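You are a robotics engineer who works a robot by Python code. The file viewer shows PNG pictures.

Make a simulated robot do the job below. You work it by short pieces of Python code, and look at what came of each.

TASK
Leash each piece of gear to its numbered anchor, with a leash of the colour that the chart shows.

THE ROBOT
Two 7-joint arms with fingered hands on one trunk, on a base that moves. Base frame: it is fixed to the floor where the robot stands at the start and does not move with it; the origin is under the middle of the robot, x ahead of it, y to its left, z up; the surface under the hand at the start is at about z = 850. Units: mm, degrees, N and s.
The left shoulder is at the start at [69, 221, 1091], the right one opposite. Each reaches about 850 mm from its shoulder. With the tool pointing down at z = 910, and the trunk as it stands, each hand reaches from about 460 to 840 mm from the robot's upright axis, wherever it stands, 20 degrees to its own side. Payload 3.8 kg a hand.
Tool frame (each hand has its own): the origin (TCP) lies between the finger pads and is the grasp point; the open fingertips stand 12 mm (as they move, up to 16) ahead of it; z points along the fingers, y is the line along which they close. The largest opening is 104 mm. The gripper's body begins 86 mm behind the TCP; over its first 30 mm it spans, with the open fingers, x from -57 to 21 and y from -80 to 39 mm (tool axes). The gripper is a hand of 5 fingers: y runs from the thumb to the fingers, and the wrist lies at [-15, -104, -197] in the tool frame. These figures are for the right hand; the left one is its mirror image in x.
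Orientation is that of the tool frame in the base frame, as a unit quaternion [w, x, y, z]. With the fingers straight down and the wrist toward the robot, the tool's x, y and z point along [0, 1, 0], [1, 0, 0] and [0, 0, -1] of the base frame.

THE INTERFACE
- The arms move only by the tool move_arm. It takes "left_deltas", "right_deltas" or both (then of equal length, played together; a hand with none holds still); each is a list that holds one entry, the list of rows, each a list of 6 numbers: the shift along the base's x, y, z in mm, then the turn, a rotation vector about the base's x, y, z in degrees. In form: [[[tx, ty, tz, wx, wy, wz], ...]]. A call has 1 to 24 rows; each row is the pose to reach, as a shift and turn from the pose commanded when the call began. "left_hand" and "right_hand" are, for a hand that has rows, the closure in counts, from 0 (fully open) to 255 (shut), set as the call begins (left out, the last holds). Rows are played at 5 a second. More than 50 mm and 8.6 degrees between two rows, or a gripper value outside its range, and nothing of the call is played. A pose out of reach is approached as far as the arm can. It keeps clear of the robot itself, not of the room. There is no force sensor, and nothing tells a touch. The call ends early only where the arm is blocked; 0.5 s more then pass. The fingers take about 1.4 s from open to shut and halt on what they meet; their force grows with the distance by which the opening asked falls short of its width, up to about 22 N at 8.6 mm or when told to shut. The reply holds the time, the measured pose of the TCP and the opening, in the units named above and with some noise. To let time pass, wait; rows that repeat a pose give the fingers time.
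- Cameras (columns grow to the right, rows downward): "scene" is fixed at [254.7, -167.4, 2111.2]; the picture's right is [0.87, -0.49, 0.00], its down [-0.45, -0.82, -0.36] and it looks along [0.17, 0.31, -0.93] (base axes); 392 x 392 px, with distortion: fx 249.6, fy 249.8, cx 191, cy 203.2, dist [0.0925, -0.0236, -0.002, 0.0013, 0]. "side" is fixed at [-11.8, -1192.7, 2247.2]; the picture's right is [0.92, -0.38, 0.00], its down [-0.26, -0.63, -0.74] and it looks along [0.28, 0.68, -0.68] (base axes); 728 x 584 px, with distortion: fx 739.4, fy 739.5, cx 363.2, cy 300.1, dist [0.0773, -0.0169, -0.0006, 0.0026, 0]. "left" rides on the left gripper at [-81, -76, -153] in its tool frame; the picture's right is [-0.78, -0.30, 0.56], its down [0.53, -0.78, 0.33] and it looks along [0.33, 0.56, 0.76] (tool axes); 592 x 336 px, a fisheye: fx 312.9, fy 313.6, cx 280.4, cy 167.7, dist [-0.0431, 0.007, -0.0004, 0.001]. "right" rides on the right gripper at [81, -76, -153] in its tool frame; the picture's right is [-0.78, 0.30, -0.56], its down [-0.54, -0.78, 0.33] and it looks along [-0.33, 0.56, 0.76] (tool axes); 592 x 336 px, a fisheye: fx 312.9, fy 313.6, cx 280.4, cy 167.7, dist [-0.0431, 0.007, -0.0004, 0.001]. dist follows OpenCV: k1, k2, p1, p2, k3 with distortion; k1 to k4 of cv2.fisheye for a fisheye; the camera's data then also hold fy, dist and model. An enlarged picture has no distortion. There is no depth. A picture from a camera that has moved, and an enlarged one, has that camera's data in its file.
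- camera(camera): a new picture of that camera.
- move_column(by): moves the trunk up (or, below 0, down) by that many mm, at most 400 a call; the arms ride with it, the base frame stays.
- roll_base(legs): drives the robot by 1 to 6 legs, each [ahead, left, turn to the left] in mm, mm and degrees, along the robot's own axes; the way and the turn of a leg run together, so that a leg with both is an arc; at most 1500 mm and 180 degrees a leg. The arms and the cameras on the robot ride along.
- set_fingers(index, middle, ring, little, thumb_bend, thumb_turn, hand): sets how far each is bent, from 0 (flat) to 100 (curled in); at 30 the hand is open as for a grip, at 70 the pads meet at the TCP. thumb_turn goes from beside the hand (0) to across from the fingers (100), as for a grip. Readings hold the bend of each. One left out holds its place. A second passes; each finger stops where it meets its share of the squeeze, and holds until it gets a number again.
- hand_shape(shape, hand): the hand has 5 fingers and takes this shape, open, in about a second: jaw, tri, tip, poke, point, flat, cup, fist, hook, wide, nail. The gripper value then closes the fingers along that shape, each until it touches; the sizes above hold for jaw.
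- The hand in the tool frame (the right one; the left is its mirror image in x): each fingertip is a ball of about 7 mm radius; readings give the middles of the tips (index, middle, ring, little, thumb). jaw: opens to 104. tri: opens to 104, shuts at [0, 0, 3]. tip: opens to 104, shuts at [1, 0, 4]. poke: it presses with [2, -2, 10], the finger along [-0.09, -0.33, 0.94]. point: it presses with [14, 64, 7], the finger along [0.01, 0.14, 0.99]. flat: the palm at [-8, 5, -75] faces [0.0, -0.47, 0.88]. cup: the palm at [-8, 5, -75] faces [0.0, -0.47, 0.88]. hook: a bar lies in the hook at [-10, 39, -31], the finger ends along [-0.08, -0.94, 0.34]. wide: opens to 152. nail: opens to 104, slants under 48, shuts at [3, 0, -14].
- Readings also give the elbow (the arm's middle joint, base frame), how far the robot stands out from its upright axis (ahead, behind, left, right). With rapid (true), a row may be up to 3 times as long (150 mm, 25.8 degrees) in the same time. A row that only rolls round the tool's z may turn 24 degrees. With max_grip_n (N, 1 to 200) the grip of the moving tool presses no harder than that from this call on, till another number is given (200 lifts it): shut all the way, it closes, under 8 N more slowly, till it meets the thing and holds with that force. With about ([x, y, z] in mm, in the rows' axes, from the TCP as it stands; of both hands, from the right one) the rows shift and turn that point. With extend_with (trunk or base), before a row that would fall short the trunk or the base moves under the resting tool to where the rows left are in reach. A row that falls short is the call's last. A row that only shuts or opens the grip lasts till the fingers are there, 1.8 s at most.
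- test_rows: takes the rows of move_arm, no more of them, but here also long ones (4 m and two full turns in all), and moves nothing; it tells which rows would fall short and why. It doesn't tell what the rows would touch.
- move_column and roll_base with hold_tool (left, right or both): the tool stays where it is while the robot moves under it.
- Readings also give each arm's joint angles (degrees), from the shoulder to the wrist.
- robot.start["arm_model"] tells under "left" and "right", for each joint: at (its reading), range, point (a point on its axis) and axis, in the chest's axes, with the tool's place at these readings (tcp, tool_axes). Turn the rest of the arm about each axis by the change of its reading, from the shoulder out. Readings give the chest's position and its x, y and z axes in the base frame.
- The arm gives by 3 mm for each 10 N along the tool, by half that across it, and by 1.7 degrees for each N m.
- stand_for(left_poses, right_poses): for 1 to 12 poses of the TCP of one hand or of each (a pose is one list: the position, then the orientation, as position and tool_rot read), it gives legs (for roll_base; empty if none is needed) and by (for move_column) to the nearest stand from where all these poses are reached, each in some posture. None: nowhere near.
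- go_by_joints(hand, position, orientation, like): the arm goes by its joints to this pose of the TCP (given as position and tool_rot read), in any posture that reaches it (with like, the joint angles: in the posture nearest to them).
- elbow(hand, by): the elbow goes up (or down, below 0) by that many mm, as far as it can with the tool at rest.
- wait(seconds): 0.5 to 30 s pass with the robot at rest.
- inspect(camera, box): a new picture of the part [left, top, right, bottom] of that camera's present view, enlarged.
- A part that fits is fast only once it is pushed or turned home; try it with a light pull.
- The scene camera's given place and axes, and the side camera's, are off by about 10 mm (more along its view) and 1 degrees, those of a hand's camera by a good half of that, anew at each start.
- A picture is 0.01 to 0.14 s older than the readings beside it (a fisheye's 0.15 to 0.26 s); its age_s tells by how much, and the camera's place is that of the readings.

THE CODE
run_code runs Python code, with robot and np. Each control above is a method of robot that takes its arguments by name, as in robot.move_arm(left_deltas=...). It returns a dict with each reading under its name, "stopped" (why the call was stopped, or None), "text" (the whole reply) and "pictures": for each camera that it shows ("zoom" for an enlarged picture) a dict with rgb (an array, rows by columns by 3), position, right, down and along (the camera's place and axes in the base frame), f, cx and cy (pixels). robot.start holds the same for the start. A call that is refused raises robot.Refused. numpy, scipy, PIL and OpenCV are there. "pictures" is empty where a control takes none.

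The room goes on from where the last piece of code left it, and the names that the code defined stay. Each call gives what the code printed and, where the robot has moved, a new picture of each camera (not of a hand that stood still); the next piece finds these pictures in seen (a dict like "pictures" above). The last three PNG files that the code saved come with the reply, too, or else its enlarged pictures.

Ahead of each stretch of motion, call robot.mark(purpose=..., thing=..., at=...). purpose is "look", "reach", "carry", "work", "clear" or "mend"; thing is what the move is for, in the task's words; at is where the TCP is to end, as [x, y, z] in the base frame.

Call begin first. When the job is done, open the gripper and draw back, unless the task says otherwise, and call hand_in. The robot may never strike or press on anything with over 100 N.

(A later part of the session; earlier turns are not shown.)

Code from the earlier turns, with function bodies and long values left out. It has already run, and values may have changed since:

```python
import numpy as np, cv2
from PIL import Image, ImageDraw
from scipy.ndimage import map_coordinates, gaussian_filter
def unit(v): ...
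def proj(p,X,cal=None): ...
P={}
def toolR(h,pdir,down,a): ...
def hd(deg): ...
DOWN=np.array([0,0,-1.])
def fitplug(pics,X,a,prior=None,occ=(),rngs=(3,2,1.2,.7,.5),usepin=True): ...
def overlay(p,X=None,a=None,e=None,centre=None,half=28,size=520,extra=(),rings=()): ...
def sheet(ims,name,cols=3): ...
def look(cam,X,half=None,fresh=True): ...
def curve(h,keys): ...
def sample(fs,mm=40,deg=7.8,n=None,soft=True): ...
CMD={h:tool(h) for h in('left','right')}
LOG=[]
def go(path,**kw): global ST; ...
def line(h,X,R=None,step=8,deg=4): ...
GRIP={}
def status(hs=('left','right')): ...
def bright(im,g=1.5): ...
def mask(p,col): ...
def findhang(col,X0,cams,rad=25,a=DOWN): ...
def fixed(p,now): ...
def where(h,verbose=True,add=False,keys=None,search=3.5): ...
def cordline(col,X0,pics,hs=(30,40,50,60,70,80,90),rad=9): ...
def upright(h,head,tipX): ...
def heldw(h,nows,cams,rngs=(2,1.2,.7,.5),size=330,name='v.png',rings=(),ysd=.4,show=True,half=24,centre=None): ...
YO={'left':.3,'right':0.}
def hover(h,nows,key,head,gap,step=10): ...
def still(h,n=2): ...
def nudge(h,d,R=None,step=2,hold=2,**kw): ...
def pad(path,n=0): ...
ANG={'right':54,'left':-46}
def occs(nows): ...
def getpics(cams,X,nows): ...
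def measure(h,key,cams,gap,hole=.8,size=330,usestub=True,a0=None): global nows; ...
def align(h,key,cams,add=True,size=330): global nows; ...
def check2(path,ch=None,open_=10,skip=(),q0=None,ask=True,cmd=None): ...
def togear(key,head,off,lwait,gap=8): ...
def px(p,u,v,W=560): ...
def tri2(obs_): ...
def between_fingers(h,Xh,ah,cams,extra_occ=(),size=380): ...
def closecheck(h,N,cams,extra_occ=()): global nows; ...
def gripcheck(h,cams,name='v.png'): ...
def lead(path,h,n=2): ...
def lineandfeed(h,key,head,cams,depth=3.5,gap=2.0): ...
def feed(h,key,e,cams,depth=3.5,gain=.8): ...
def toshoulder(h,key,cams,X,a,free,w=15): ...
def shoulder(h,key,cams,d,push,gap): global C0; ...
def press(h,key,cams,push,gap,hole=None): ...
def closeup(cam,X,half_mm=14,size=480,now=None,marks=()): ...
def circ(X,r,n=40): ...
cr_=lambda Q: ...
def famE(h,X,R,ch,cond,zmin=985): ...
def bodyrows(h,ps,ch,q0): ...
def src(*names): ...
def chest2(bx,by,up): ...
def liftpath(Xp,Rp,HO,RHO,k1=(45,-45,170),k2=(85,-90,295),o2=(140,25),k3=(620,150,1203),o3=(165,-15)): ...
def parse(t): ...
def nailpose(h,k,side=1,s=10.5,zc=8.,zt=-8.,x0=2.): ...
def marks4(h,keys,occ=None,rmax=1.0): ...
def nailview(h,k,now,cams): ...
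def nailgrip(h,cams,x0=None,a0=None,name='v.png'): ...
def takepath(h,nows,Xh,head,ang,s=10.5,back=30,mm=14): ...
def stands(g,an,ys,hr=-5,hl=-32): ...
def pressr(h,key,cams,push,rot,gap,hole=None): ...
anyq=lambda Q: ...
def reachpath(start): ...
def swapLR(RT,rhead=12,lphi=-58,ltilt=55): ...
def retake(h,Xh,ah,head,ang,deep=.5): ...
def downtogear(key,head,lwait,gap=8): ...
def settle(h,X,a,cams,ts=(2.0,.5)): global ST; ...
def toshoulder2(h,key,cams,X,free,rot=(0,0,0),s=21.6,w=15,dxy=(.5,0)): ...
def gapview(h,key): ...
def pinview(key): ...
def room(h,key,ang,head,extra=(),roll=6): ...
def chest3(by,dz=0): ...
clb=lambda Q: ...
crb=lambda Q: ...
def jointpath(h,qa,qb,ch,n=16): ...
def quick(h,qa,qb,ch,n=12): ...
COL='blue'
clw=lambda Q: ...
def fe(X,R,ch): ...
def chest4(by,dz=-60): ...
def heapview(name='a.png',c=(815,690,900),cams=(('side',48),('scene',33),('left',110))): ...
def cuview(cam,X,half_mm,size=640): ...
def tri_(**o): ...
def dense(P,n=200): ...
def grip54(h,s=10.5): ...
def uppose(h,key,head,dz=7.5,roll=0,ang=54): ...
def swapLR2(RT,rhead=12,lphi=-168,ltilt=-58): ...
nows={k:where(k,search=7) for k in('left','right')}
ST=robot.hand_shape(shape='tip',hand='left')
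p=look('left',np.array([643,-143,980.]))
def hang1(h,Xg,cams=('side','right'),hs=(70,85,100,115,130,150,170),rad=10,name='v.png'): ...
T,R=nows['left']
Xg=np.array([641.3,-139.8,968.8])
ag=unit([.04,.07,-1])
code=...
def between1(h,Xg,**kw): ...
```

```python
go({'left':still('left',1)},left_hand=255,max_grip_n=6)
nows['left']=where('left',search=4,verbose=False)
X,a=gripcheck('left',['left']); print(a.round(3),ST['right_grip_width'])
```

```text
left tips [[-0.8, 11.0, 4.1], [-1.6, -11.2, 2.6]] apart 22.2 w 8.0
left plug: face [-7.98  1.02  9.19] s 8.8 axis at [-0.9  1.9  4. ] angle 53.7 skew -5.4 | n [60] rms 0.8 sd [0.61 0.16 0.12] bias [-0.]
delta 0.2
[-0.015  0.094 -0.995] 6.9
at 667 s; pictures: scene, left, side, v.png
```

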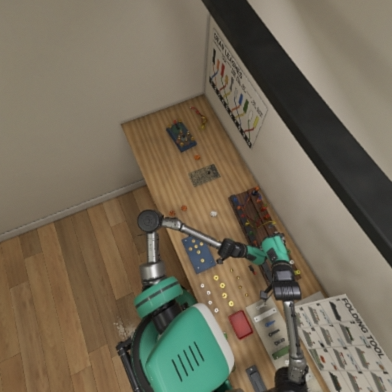

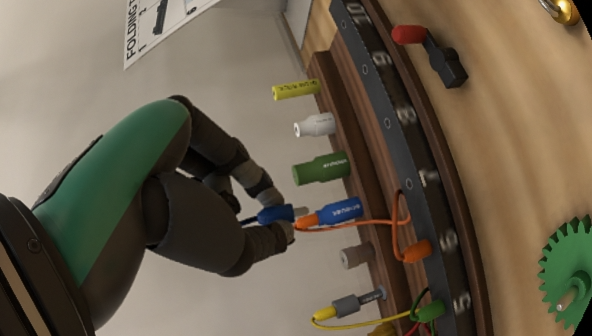

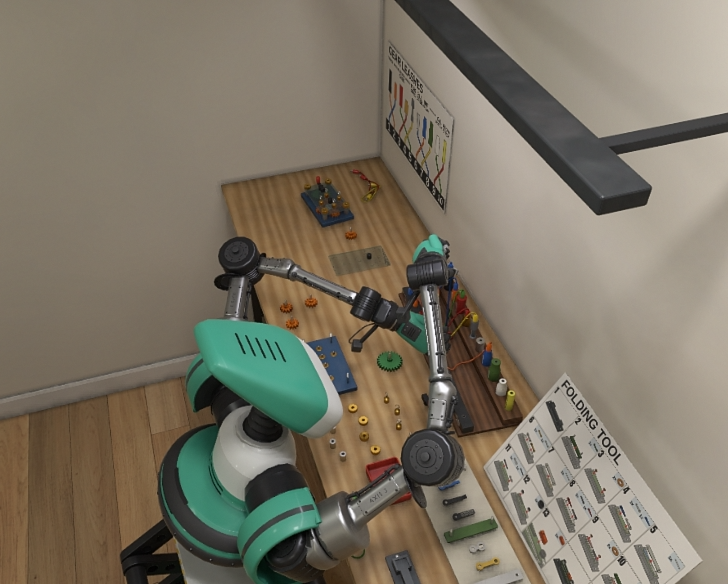

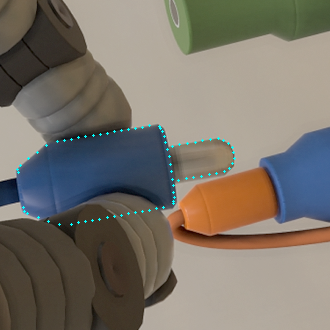

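```python
code='''
def downtogear2(key,head,lwait,gap=8,lhead=10,mm=28):
    off=nows['right'][0]-CMD['right'][0]-[0,0,1]
    Xt,Rt=upright('right',head,P[key]+[0,0,gap]); Xc=Xt-off; R0=CMD['right'][0]; L0=CMD['left'][0]; lwait=np.array(lwait,float); D=Xc-R0; Rl=toolR('left',DOWN,hd(lhead),54)
    fr=curve('right',[(0,*CMD['right'],190),(.3,R0+D*[.4,.6,.2]+[0,-12,0],Rt),(.62,R0+D*[.82,1,.62]+[0,-12,0],Rt),(.86,Xc+[-4,0,32],Rt),(1,Xc,Rt)])
    fl=curve('left',[(0,*CMD['left'],-168),(.3,L0+(lwait-L0)*[.3,.6,.45],Rl),(.65,L0+(lwait-L0)*[.8,.97,.9],Rl),(1,lwait,Rl)])
    path=pad(sample({'right':fr,'left':fl},mm=mm),2); check2(path,open_=0,skip=(key,))
    print([round(np.linalg.norm(a[0]-b[0])) for a,b in zip(path['left'],path['right'])]); return path
'''
open('lib33.py','w').write(code); exec(code)
HEAD=-11
for hdg in(-14,-11,-8,-5): print(hdg,room('right','G6',54,hdg))
nows['right']=where('right',search=4)
X,a=heldw('right',nows,['right'],show=False)
path=downtogear2('G6',HEAD,P['G6']+[-68,150,125],gap=12)
for (a_,_),(b_,_) in zip(path['left'],path['right']): print(a_.round(0),b_.round(0))
```

```text
-14 [(7.2, 'G5', 'indexDIP'), (5.4, 'G5', 'indexDIP'), (9.6, 'G5', 'indexDIP'), (7.7, 'G5', 'indexDIP')]
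-11 [(8.3, 'G5', 'indexDIP'), (6.5, 'G5', 'indexDIP'), (10.5, 'G5', 'indexDIP'), (8.5, 'pG7', 'thumbIP')]
-8 [(9.5, 'G5', 'indexDIP'), (7.7, 'G5', 'indexDIP'), (9.1, 'pG7', 'thumbIP'), (6.7, 'pG7', 'thumbIP')]
-5 [(8.3, 'pG7', 'thumbIP'), (6.6, 'pG7', 'thumbIP'), (7.5, 'pG7', 'thumbIP'), (4.9, 'pG7', 'thumbIP')]
right located: off command [-2.7  0.5  2. ] [-0.61 -0.1  -0.53] | camera place moved by [-0.19  0.51 -0.06  0.15 -0.12 -0.01] | marks 3 [0.07 0.   0.02]
right plug: face [8.74 1.04 7.51] s 9.4 axis at [1.2 1.4 2. ] angle 53.9 skew -2.5 | n [60] rms 0.7 sd [0.38 0.28 0.1 ] bias [-0.]
right 16 rows; margin 19 at 14 err 0.0 step 9 end q [119, -4, -99, 62, 54, -40, -5] elbow [431.0, -470.0, 1076.0] clear ((8.9, 'pG7', 'thumbIP'), 13) body 52
left 16 rows; margin 20 at 0 err 0.0 step 11 end q [-30, 105, 63, 97, 119, -44, -85] elbow [223.0, 197.0, 1079.0] clear ((85.3, 'pA6', 'thumbIP'), 0) body 166
between arms ((58.0, 'indexPIP', 'indexMCP'), 10)
robot: every row is in reach
[231, 221, 210, 199, 188, 178, 171, 168, 168, 168, 168, 173, 184, 191, 191, 191]
[ 644. -132.  984.] [ 640. -149. 1215.]
[ 647. -106.  990.] [ 651. -147. 1206.]
[651. -79. 995.] [ 663. -144. 1194.]
[ 655.  -53. 1001.] [ 676. -142. 1179.]
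[ 661.  -28. 1008.] [ 691. -138. 1158.]
[ 667.   -9. 1014.] [ 705. -135. 1135.]
[ 672.    6. 1019.] [ 717. -132. 1110.]
[ 678.   19. 1024.] [ 728. -129. 1086.]
[ 683.   30. 1028.] [ 739. -125. 1061.]
[ 687.   35. 1031.] [ 747. -121. 1036.]
[ 690.   37. 1033.] [ 755. -116. 1010.]
[ 694.   39. 1035.] [ 761. -112.  984.]
[ 697.   40. 1036.] [ 766. -111.  957.]
[ 697.   40. 1036.] [ 767. -111.  944.]
[ 697.   40. 1036.] [ 767. -111.  944.]
[ 697.   40. 1036.] [ 767. -111.  944.]
at 667 s; pictures: scene, side, 5085_zoom.png, 5086_zoom.png, 5089_zoom.png
```

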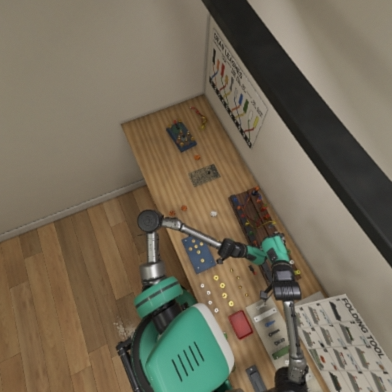

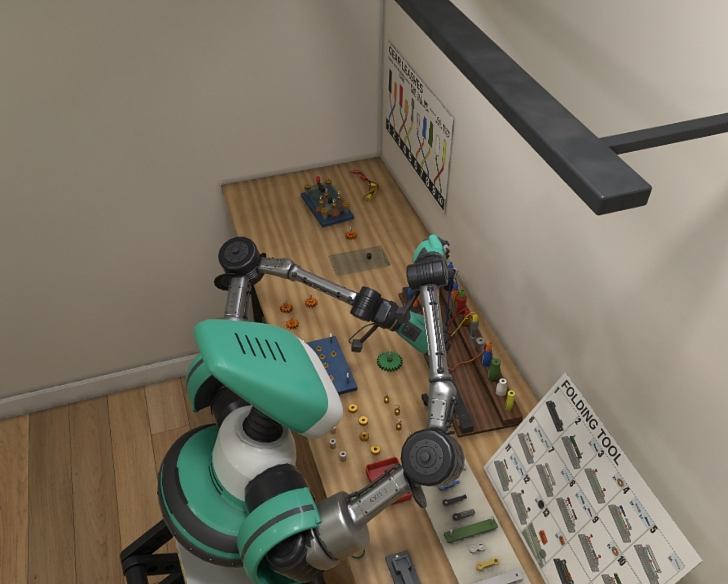

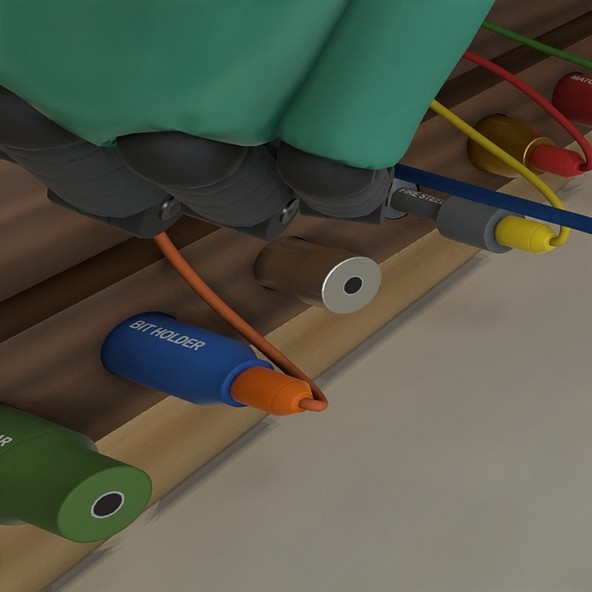

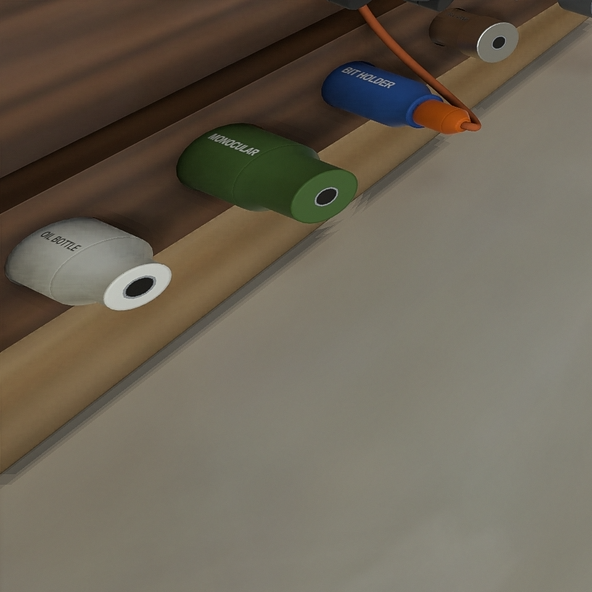

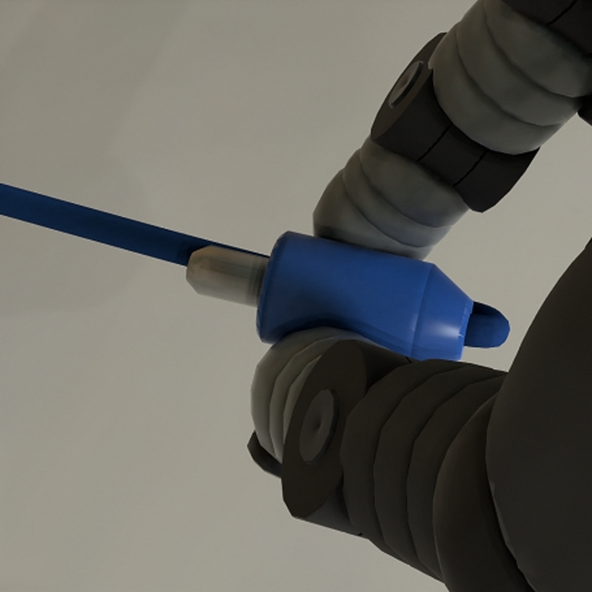

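```python
robot.mark(purpose='carry',thing='blue leash plug to the pill case',at=[767,-111,944])
go(path); status()
e=align('right','G6',['right','side','left'],size=420)
```

```text
left cmd [ 697.4   40.3 1036.2] read off [-3.2  2.5  0.5] [-0.   0.1  0.4] cam off [-3.   5.8 -1. ] [-0.  -0.   0.3] w 7.1 q [-29, 104, 63, 97, 118, -44, -84] elbow [220, 202, 1075]
right cmd [ 766.9 -111.4  943.7] read off [-3.2  0.8  1.1] [-0.7  0.1 -0.5] cam off [-2.1  1.8  3.1] [-0.5  0.1 -0.4] w 6.9 q [116, -4, -93, 62, 50, -44, -8] elbow [437, -471, 1061]
right located: off command [-2.3  1.7  2. ] [-0.59  0.11 -0.44] | camera place moved by [-0.23 -0.14 -1.11 -0.06  0.02 -0.06] | marks 2 [0.03 0.02]
right plug s 9.6 axis at [0.7 1.6 2.4] angle 55.4 skew -2.8 [60, 18, 42] 0.68 [-0.05, 0.06] | tip-socket [ 0.54  1.01 12.98] [-0.028 -0.01 ]
at 670 s; pictures: scene, right, left, side, v.png
```

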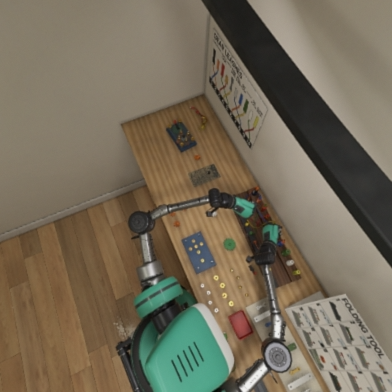

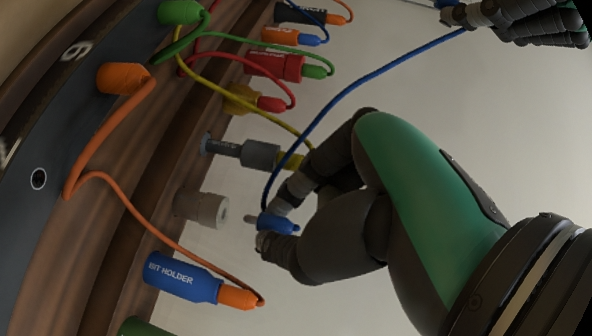

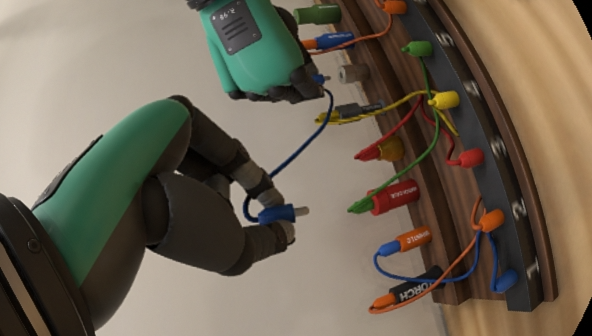

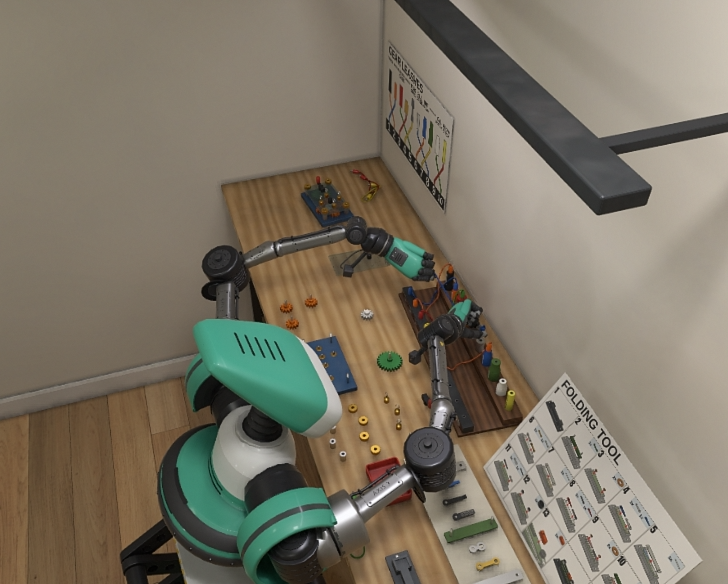

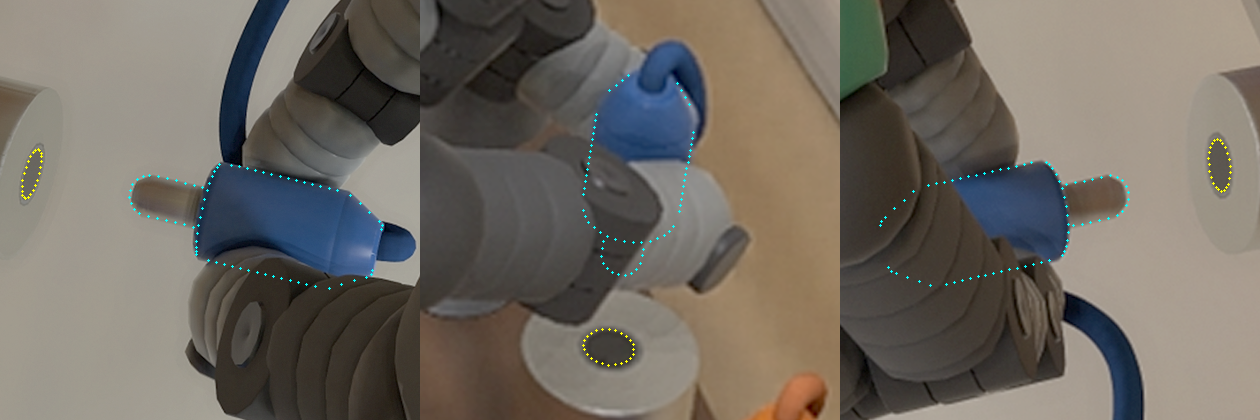

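```python
hover('right',nows,'G6',HEAD,2.6,step=6)
e=align('right','G6',['right','side','left'],size=420)
```

```text
right located: off command [-3.2  0.1  1.9] [-0.54  0.45 -0.81] | camera place moved by [-0.82  0.76 -0.74 -0.07 -0.01 -0.14] | marks 1 [0.03]
right plug s 9.7 axis at [0.3 2.  3. ] angle 54.7 skew -2.7 [61, 18, 39] 0.74 [-0.55, 0.05] | tip-socket [-0.03 -1.44  2.35] [0.006 0.   ]
at 672 s; pictures: scene, right, side, v.png
```

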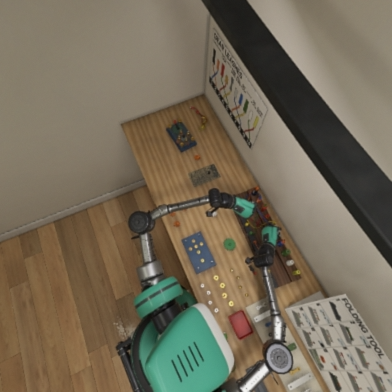

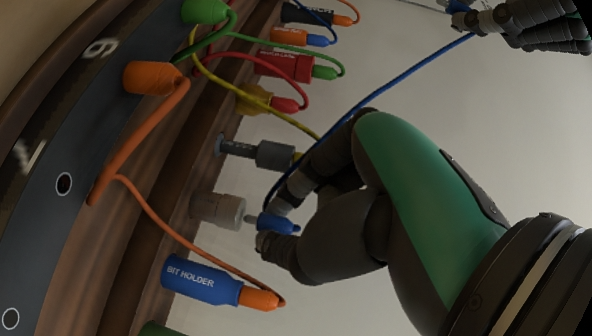

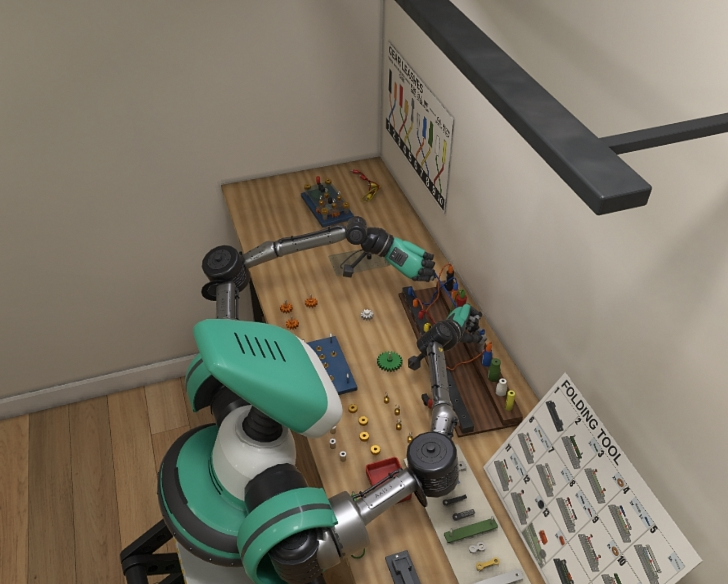

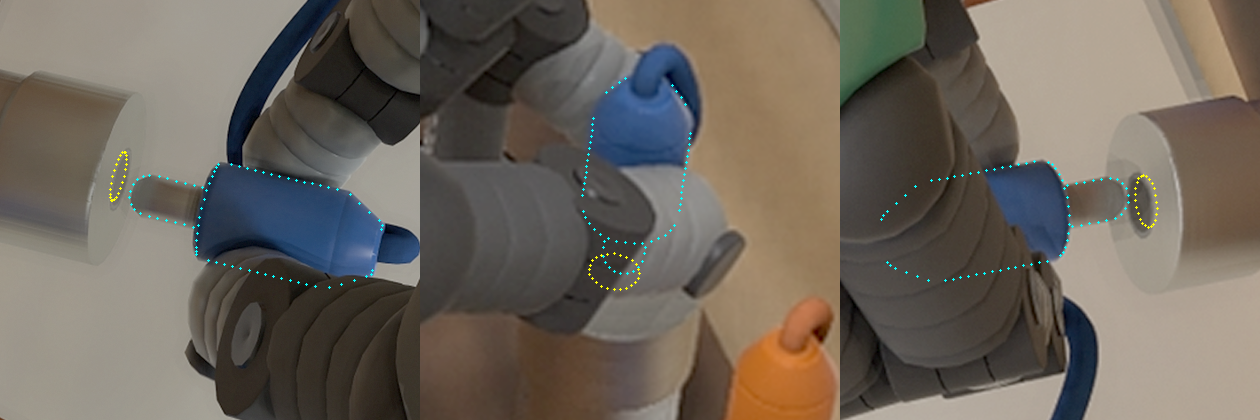

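```python
cams=['right','side','left']
free=nows['right'][0]-CMD['right'][0]
X,a=feed('right','G6',e,cams,depth=3.8,gain=.85)
```

```text
G6 face-socket [ 0.3 -0.6  8.3] axis [0.005 0.009] | pinch-socket [-0.  -2.  17.4] s 9.1 axis-pinch [0.3 1.3 0. ] | hand off [-3.2 -0.6  3.3] [41, 19, 0] stubs 0 0.66 [-0.43, 0.06]
at 673 s; pictures: scene, right, side, v.png
```

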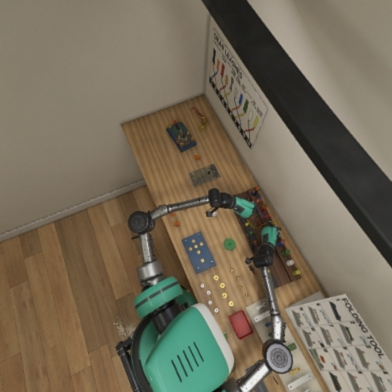

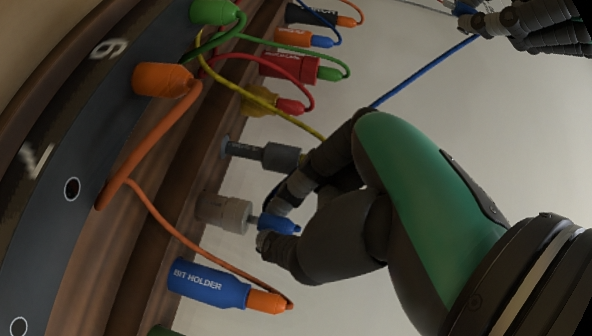

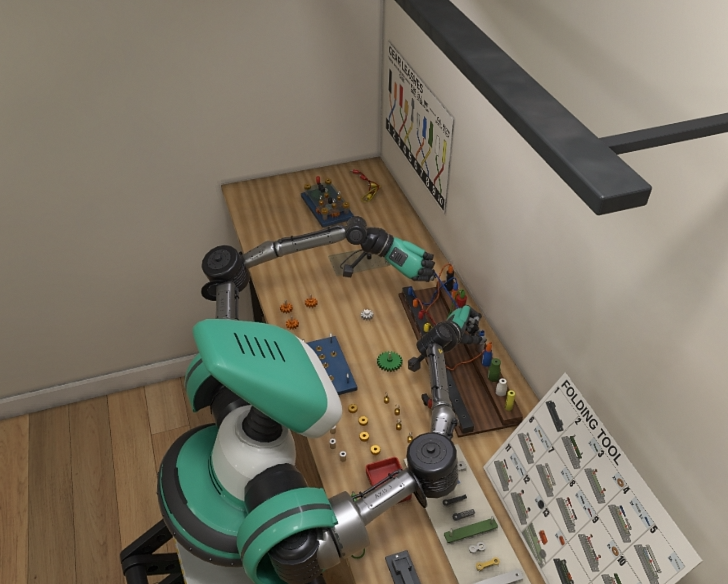

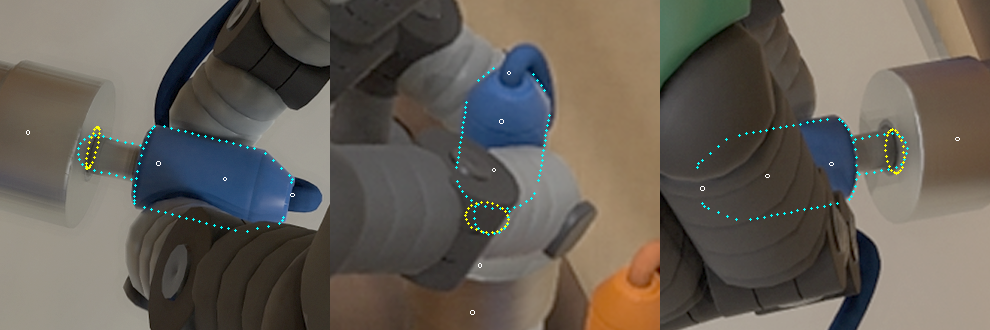

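```python
ims=[closeup('left',P['G6']+[0,0,6],half_mm=16,size=520),closeup('right',P['G6']+[0,0,6],half_mm=16,size=520),closeup('left',P['G6']+[-10,40,30],half_mm=70,size=520)]
sheet(ims,'v.png',3)
```

```text
at 673 s; pictures: v.png
```

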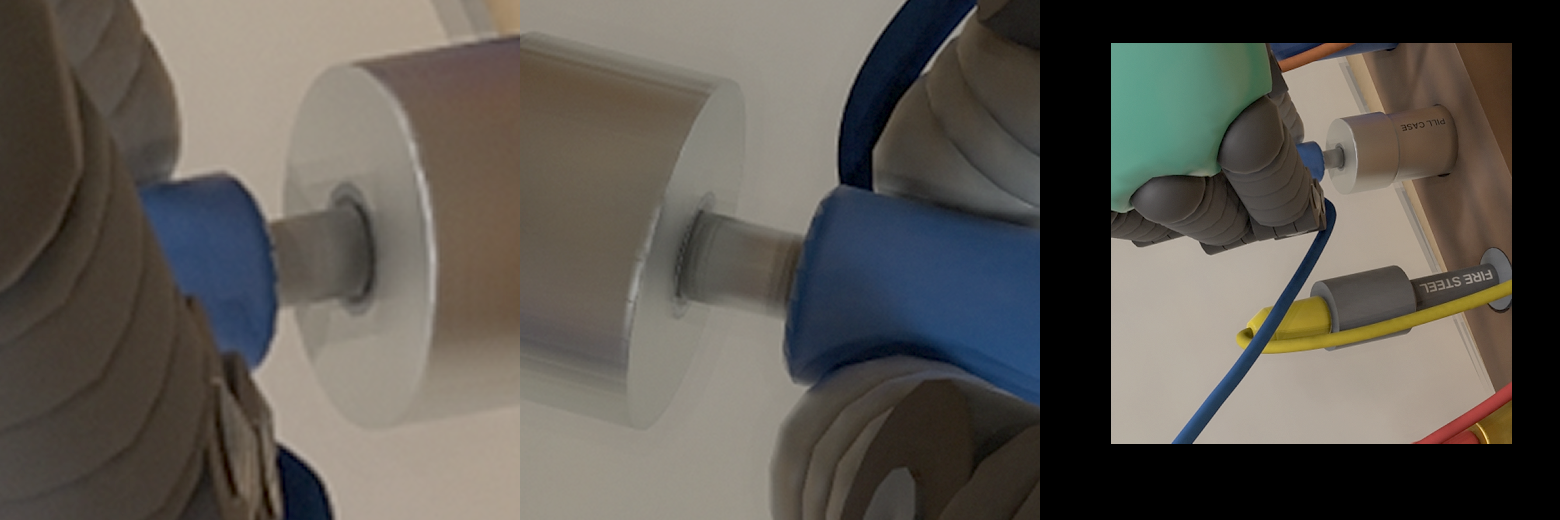

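```python
robot.mark(purpose='work',thing='blue leash plug into the pill case',at=(P['G6']+[0,0,24]).round(1).tolist())
ps=line('left',CMD['left'][0]+[0,-12,-16],step=8); check2({'left':ps},open_=0,ask=False); go({'left':ps})
X,a=toshoulder2('right','G6',cams,X,free,rot=hd(HEAD)*6); print(ST['right_fingertips'][::4])
```

```text
left 3 rows; margin 36 at 2 err 0.0 step 1 end q [-30, 104, 62, 100, 117, -41, -83] elbow [223.0, 199.0, 1077.0] clear ((113.6, 'pG5', 'indexm'), 2) body 301
between arms ((70.0, 'indexPIP', 'palm'), 2)
up [ 0.5  1.3 13.2]
G6 face-socket [-0.2 -0.5  8.2] axis [-0.001 -0.02 ] | pinch-socket [ 1.2 -0.  29.1] s 20.9 axis-pinch [-1.4 -0.   0. ] | hand off [-2.5  0.   1.1] [53, 9, 55] stubs 1 0.65 [0.62, 0.08]
[[-0.4, 13.8, 4.4], [-0.4, -15.7, 3.2]]
at 677 s; pictures: scene, right, left, side, v.png
```

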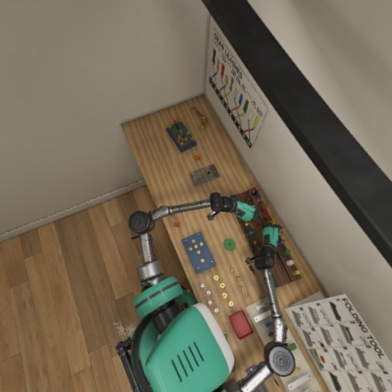

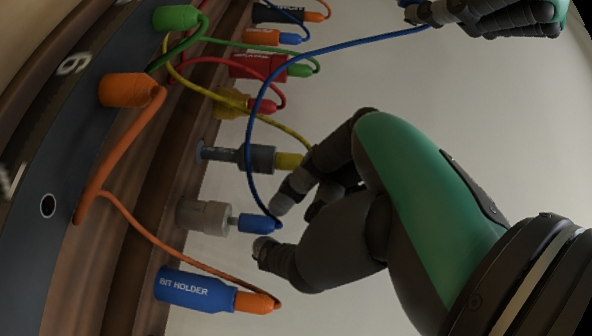

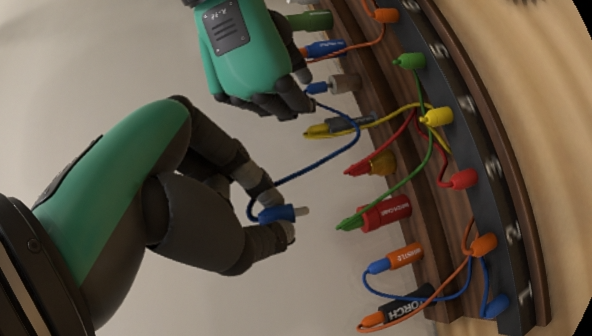

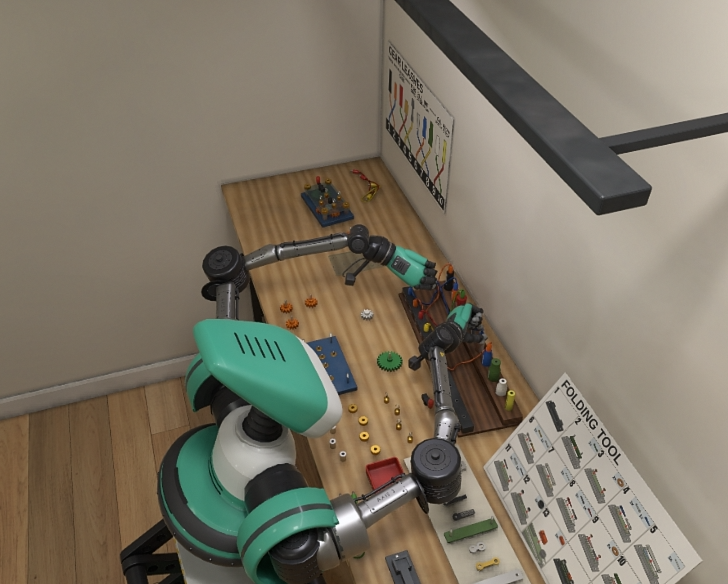

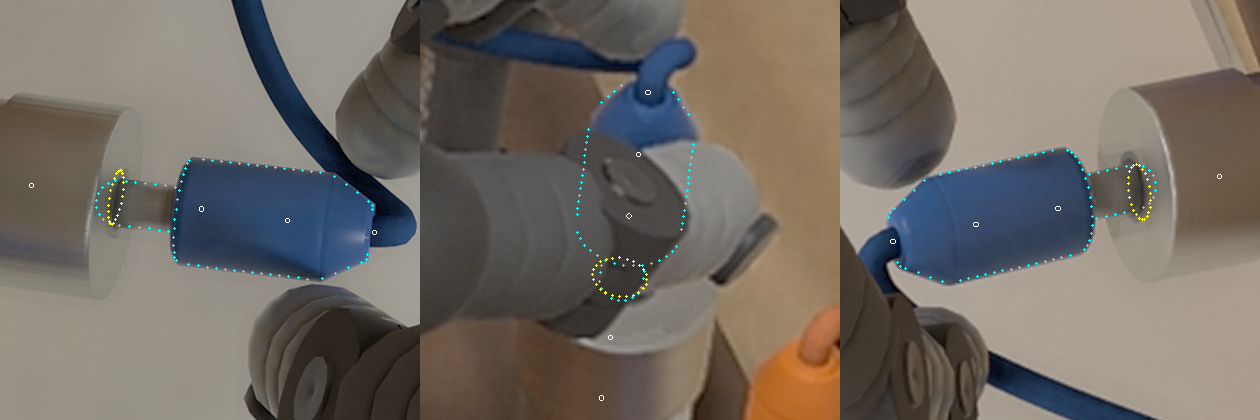

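```python
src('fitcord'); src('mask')
pics=getpics(['right','side','left'],P['G6']+[0,5,22],nows)
def carve(pics,col,c,half,step=.8,thr=.5,occ=None):
    g=[np.arange(-h_,h_+.01,step) for h_ in half]; G=np.stack(np.meshgrid(*g,indexing='ij'),-1).reshape(-1,3)+c; V=[]
    for p in pics:
        M=mask(p,col); uv=proj(p,G); V.append(map_coordinates(M,uv.T[::-1],order=1))
    return G,np.array(V)
G,Vv=carve(pics,'blue',P['G6']+[0,12,22],(22,30,20))
rel=G-P['G6']; ok=(Vv[0]>.5)&(Vv[1]>.5)&(np.hypot(rel[:,0],rel[:,1])>7.5)
for y0 in range(4,42,3):
    m=ok&(np.abs(rel[:,1]-y0)<.8); m2=m&(Vv[2]>.5)
    if m.sum(): print(y0,m.sum(),rel[m].mean(0).round(1),rel[m].std(0).round(1),m2.sum(),rel[m2].mean(0).round(1) if m2.sum() else '')
T,R=nows['right']; print('tips',(T+np.array(ST['right_fingertips'])[[0,4]]@R.T-P['G6']).round(1))
```

```text
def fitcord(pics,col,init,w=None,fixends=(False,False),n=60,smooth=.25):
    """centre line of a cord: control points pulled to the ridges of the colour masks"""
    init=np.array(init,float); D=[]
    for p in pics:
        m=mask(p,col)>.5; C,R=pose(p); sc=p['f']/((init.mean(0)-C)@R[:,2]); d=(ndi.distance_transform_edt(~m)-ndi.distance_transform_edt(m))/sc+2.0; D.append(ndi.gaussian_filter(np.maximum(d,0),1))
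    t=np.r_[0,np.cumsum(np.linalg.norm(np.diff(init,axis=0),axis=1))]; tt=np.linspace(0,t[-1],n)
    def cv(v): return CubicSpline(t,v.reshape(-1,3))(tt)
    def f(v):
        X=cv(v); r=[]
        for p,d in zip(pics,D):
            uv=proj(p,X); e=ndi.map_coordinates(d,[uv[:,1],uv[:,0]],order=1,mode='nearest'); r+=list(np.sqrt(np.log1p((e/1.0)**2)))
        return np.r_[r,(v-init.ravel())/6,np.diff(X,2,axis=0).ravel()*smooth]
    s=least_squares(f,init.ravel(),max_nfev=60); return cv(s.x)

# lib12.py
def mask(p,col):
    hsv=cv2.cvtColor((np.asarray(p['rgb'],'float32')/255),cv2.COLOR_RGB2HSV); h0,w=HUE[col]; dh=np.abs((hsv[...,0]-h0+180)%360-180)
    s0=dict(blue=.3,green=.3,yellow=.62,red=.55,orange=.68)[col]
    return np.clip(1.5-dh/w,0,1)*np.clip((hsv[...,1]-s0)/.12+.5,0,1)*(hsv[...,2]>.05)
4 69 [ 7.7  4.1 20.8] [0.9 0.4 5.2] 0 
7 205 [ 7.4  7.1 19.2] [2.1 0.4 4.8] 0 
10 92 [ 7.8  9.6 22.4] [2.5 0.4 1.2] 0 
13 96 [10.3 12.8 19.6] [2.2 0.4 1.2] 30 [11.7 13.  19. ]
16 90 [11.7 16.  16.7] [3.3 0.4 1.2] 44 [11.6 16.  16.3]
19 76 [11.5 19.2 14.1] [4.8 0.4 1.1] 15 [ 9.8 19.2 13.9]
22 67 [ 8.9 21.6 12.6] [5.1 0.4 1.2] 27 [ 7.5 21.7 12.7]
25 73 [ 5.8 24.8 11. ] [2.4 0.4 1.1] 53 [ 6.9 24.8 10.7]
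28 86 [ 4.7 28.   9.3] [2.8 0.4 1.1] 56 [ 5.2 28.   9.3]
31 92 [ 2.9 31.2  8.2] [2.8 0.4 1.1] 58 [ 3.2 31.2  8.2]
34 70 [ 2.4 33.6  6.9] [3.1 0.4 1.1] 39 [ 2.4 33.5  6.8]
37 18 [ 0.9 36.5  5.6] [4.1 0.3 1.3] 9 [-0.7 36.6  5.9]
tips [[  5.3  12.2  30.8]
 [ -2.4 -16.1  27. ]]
at 677 s; pictures: 5161_zoom.png, 5163_zoom.png, 5165_zoom.png
```

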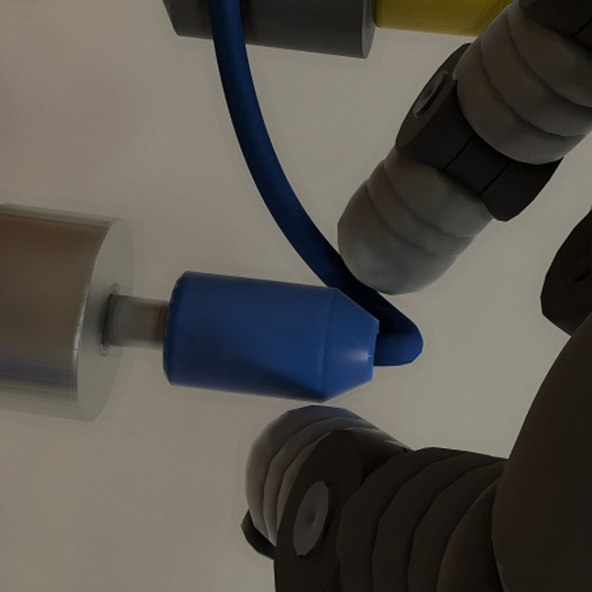

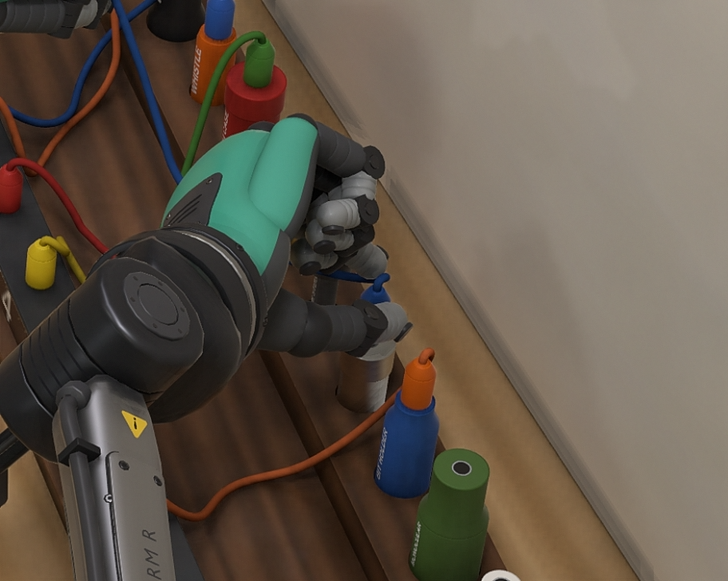

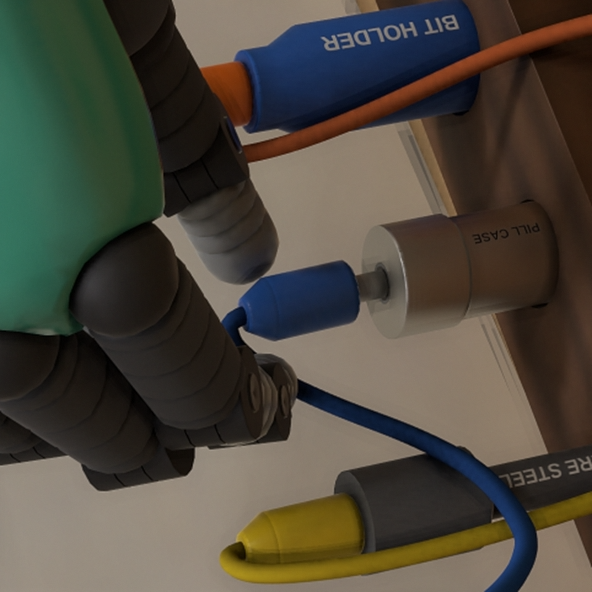

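```python
nudge('right',np.array([-1.2,0,.6]),hold=1)
go({'right':still('right',1)},right_hand=255,max_grip_n=10); C0=CMD['right'][0].copy()
X,a=measure('right','G6',cams,8.2,hole=2.5,size=420); print(ST['right_fingertips'][::4],ST['right_grip_width'],ST['left_grip_width'])
```

```text
G6 face-socket [-0.5 -0.2  8.2] axis [ 0.001 -0.025] | pinch-socket [-0.6  0.2 30.8] s 22.6 axis-pinch [ 0.1  0.2 -0. ] | hand off [-3.1  0.3  2.2] [46, 2, 43] stubs 0 0.6 [1.44, 0.07]
[[1.0, 9.3, 3.8], [-1.1, -9.5, 2.6]] 2.9 7.1
at 679 s; pictures: scene, right, side, v.png
```

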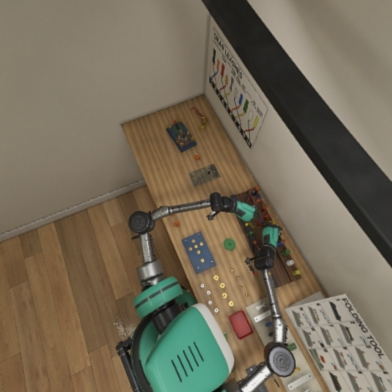

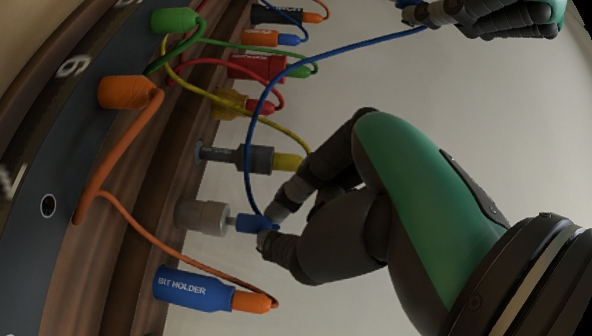

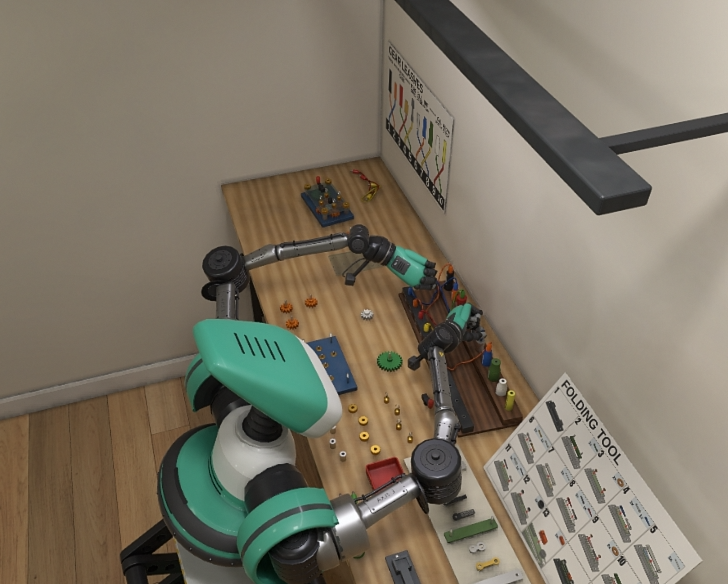

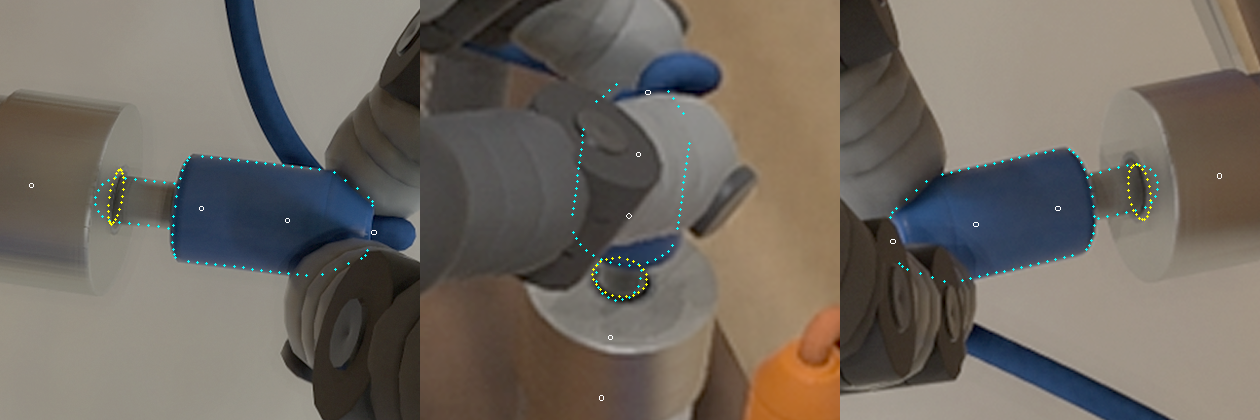

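```python
X,a=pressr('right','G6',cams,(.7,-.9,-4.5),(0,0,0),7)
```

```text
G6 face-socket [ 0.1 -0.8  6.6] axis [-0.014 -0.023] | pinch-socket [-0.3 -1.1 28.9] s 22.2 axis-pinch [ 0.7  0.8 -0. ] | hand off [-3.5 -0.1  4.7] [41, 0, 42] stubs 0 0.54 [1.73, 0.05]
[[1.0, 9.3, 3.8], [-1.6, -8.3, 2.9]] 3.1 [ 0.7 -0.9 -4.5]
at 681 s; pictures: scene, side, v.png
```

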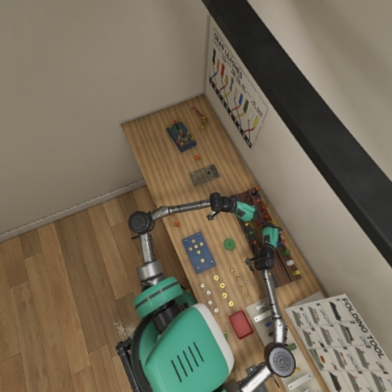

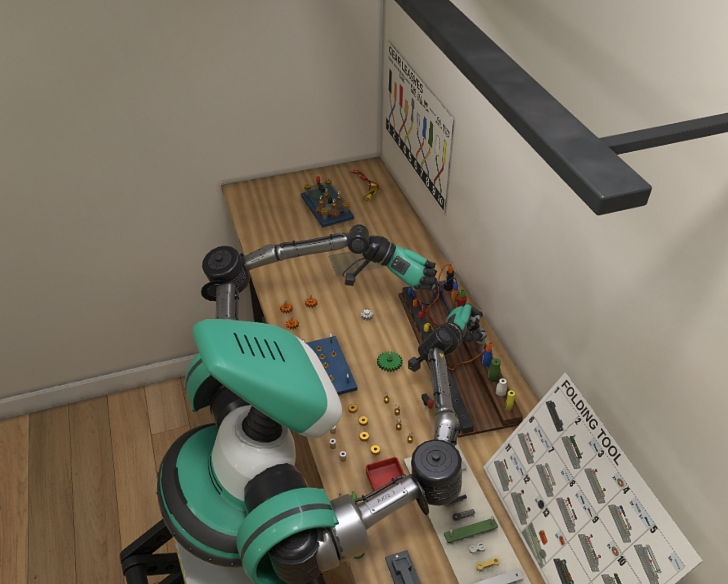

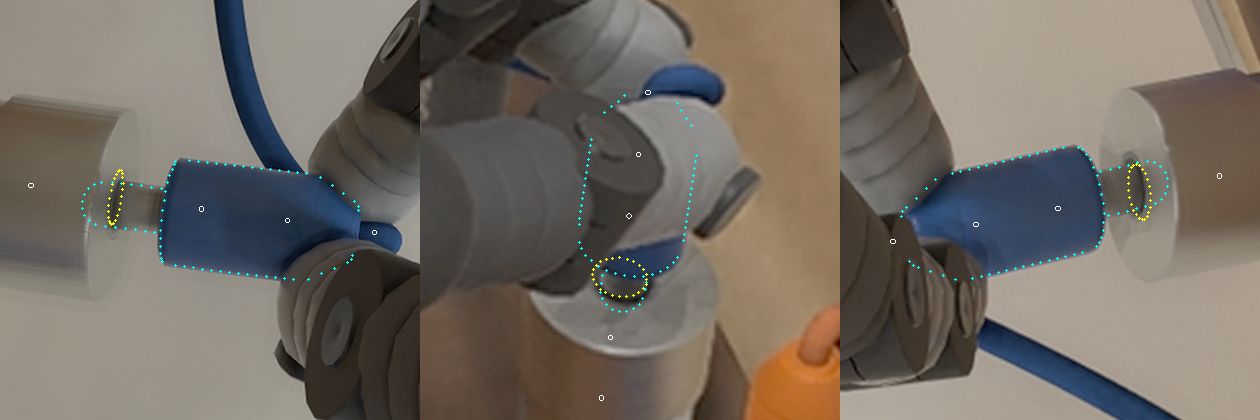

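```python
X,a=pressr('right','G6',cams,(.6,-.4,-5.5),(0,0,0),3)
```

```text
G6 face-socket [-0.2 -0.4  5. ] axis [-0.05  -0.023] | pinch-socket [ 0.4 -0.8 26. ] s 21.0 axis-pinch [ 0.5  0.8 -0. ] | hand off [-3.4  0.6  7.4] [46, 0, 36] stubs 0 0.82 [1.32, 0.12]
[[1.0, 9.3, 3.8], [-1.5, -8.0, 1.5]] 3.3 [  1.3  -1.3 -10. ]
at 682 s; pictures: scene, side, v.png
```

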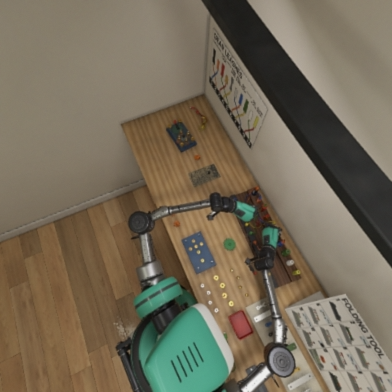

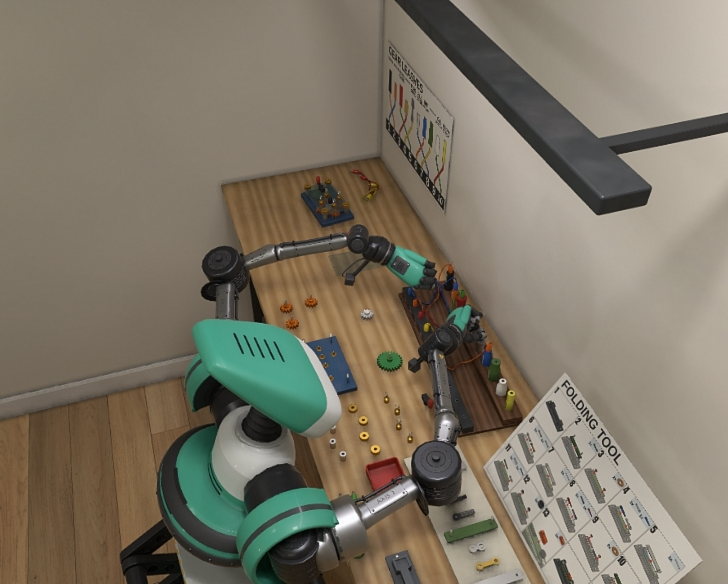

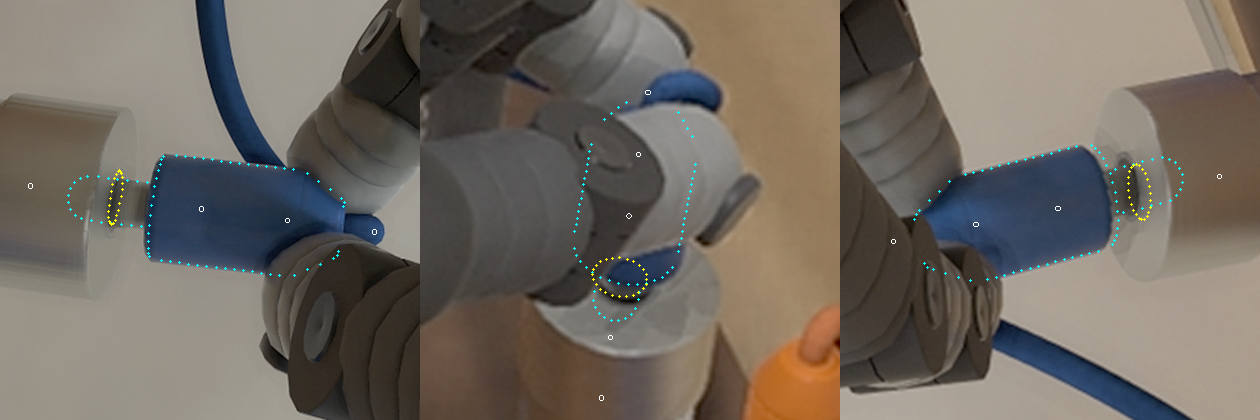

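```python
X,a=pressr('right','G6',cams,(-.9,-.2,-4.5),(0,0,0),2)
```

```text
G6 face-socket [-0.8 -0.4  1.4] axis [-0.032 -0.02 ] | pinch-socket [-1.5 -0.6 21.8] s 20.3 axis-pinch [ 1.4  0.6 -0.1] | hand off [-4.4  0.9  7.7] [42, 1, 38] stubs 0 0.85 [0.33, 0.08]
[[1.0, 9.3, 3.8], [-1.5, -8.0, 1.5]] 3.3 [  0.4  -1.5 -14.5]
at 683 s; pictures: scene, right, side, v.png
```

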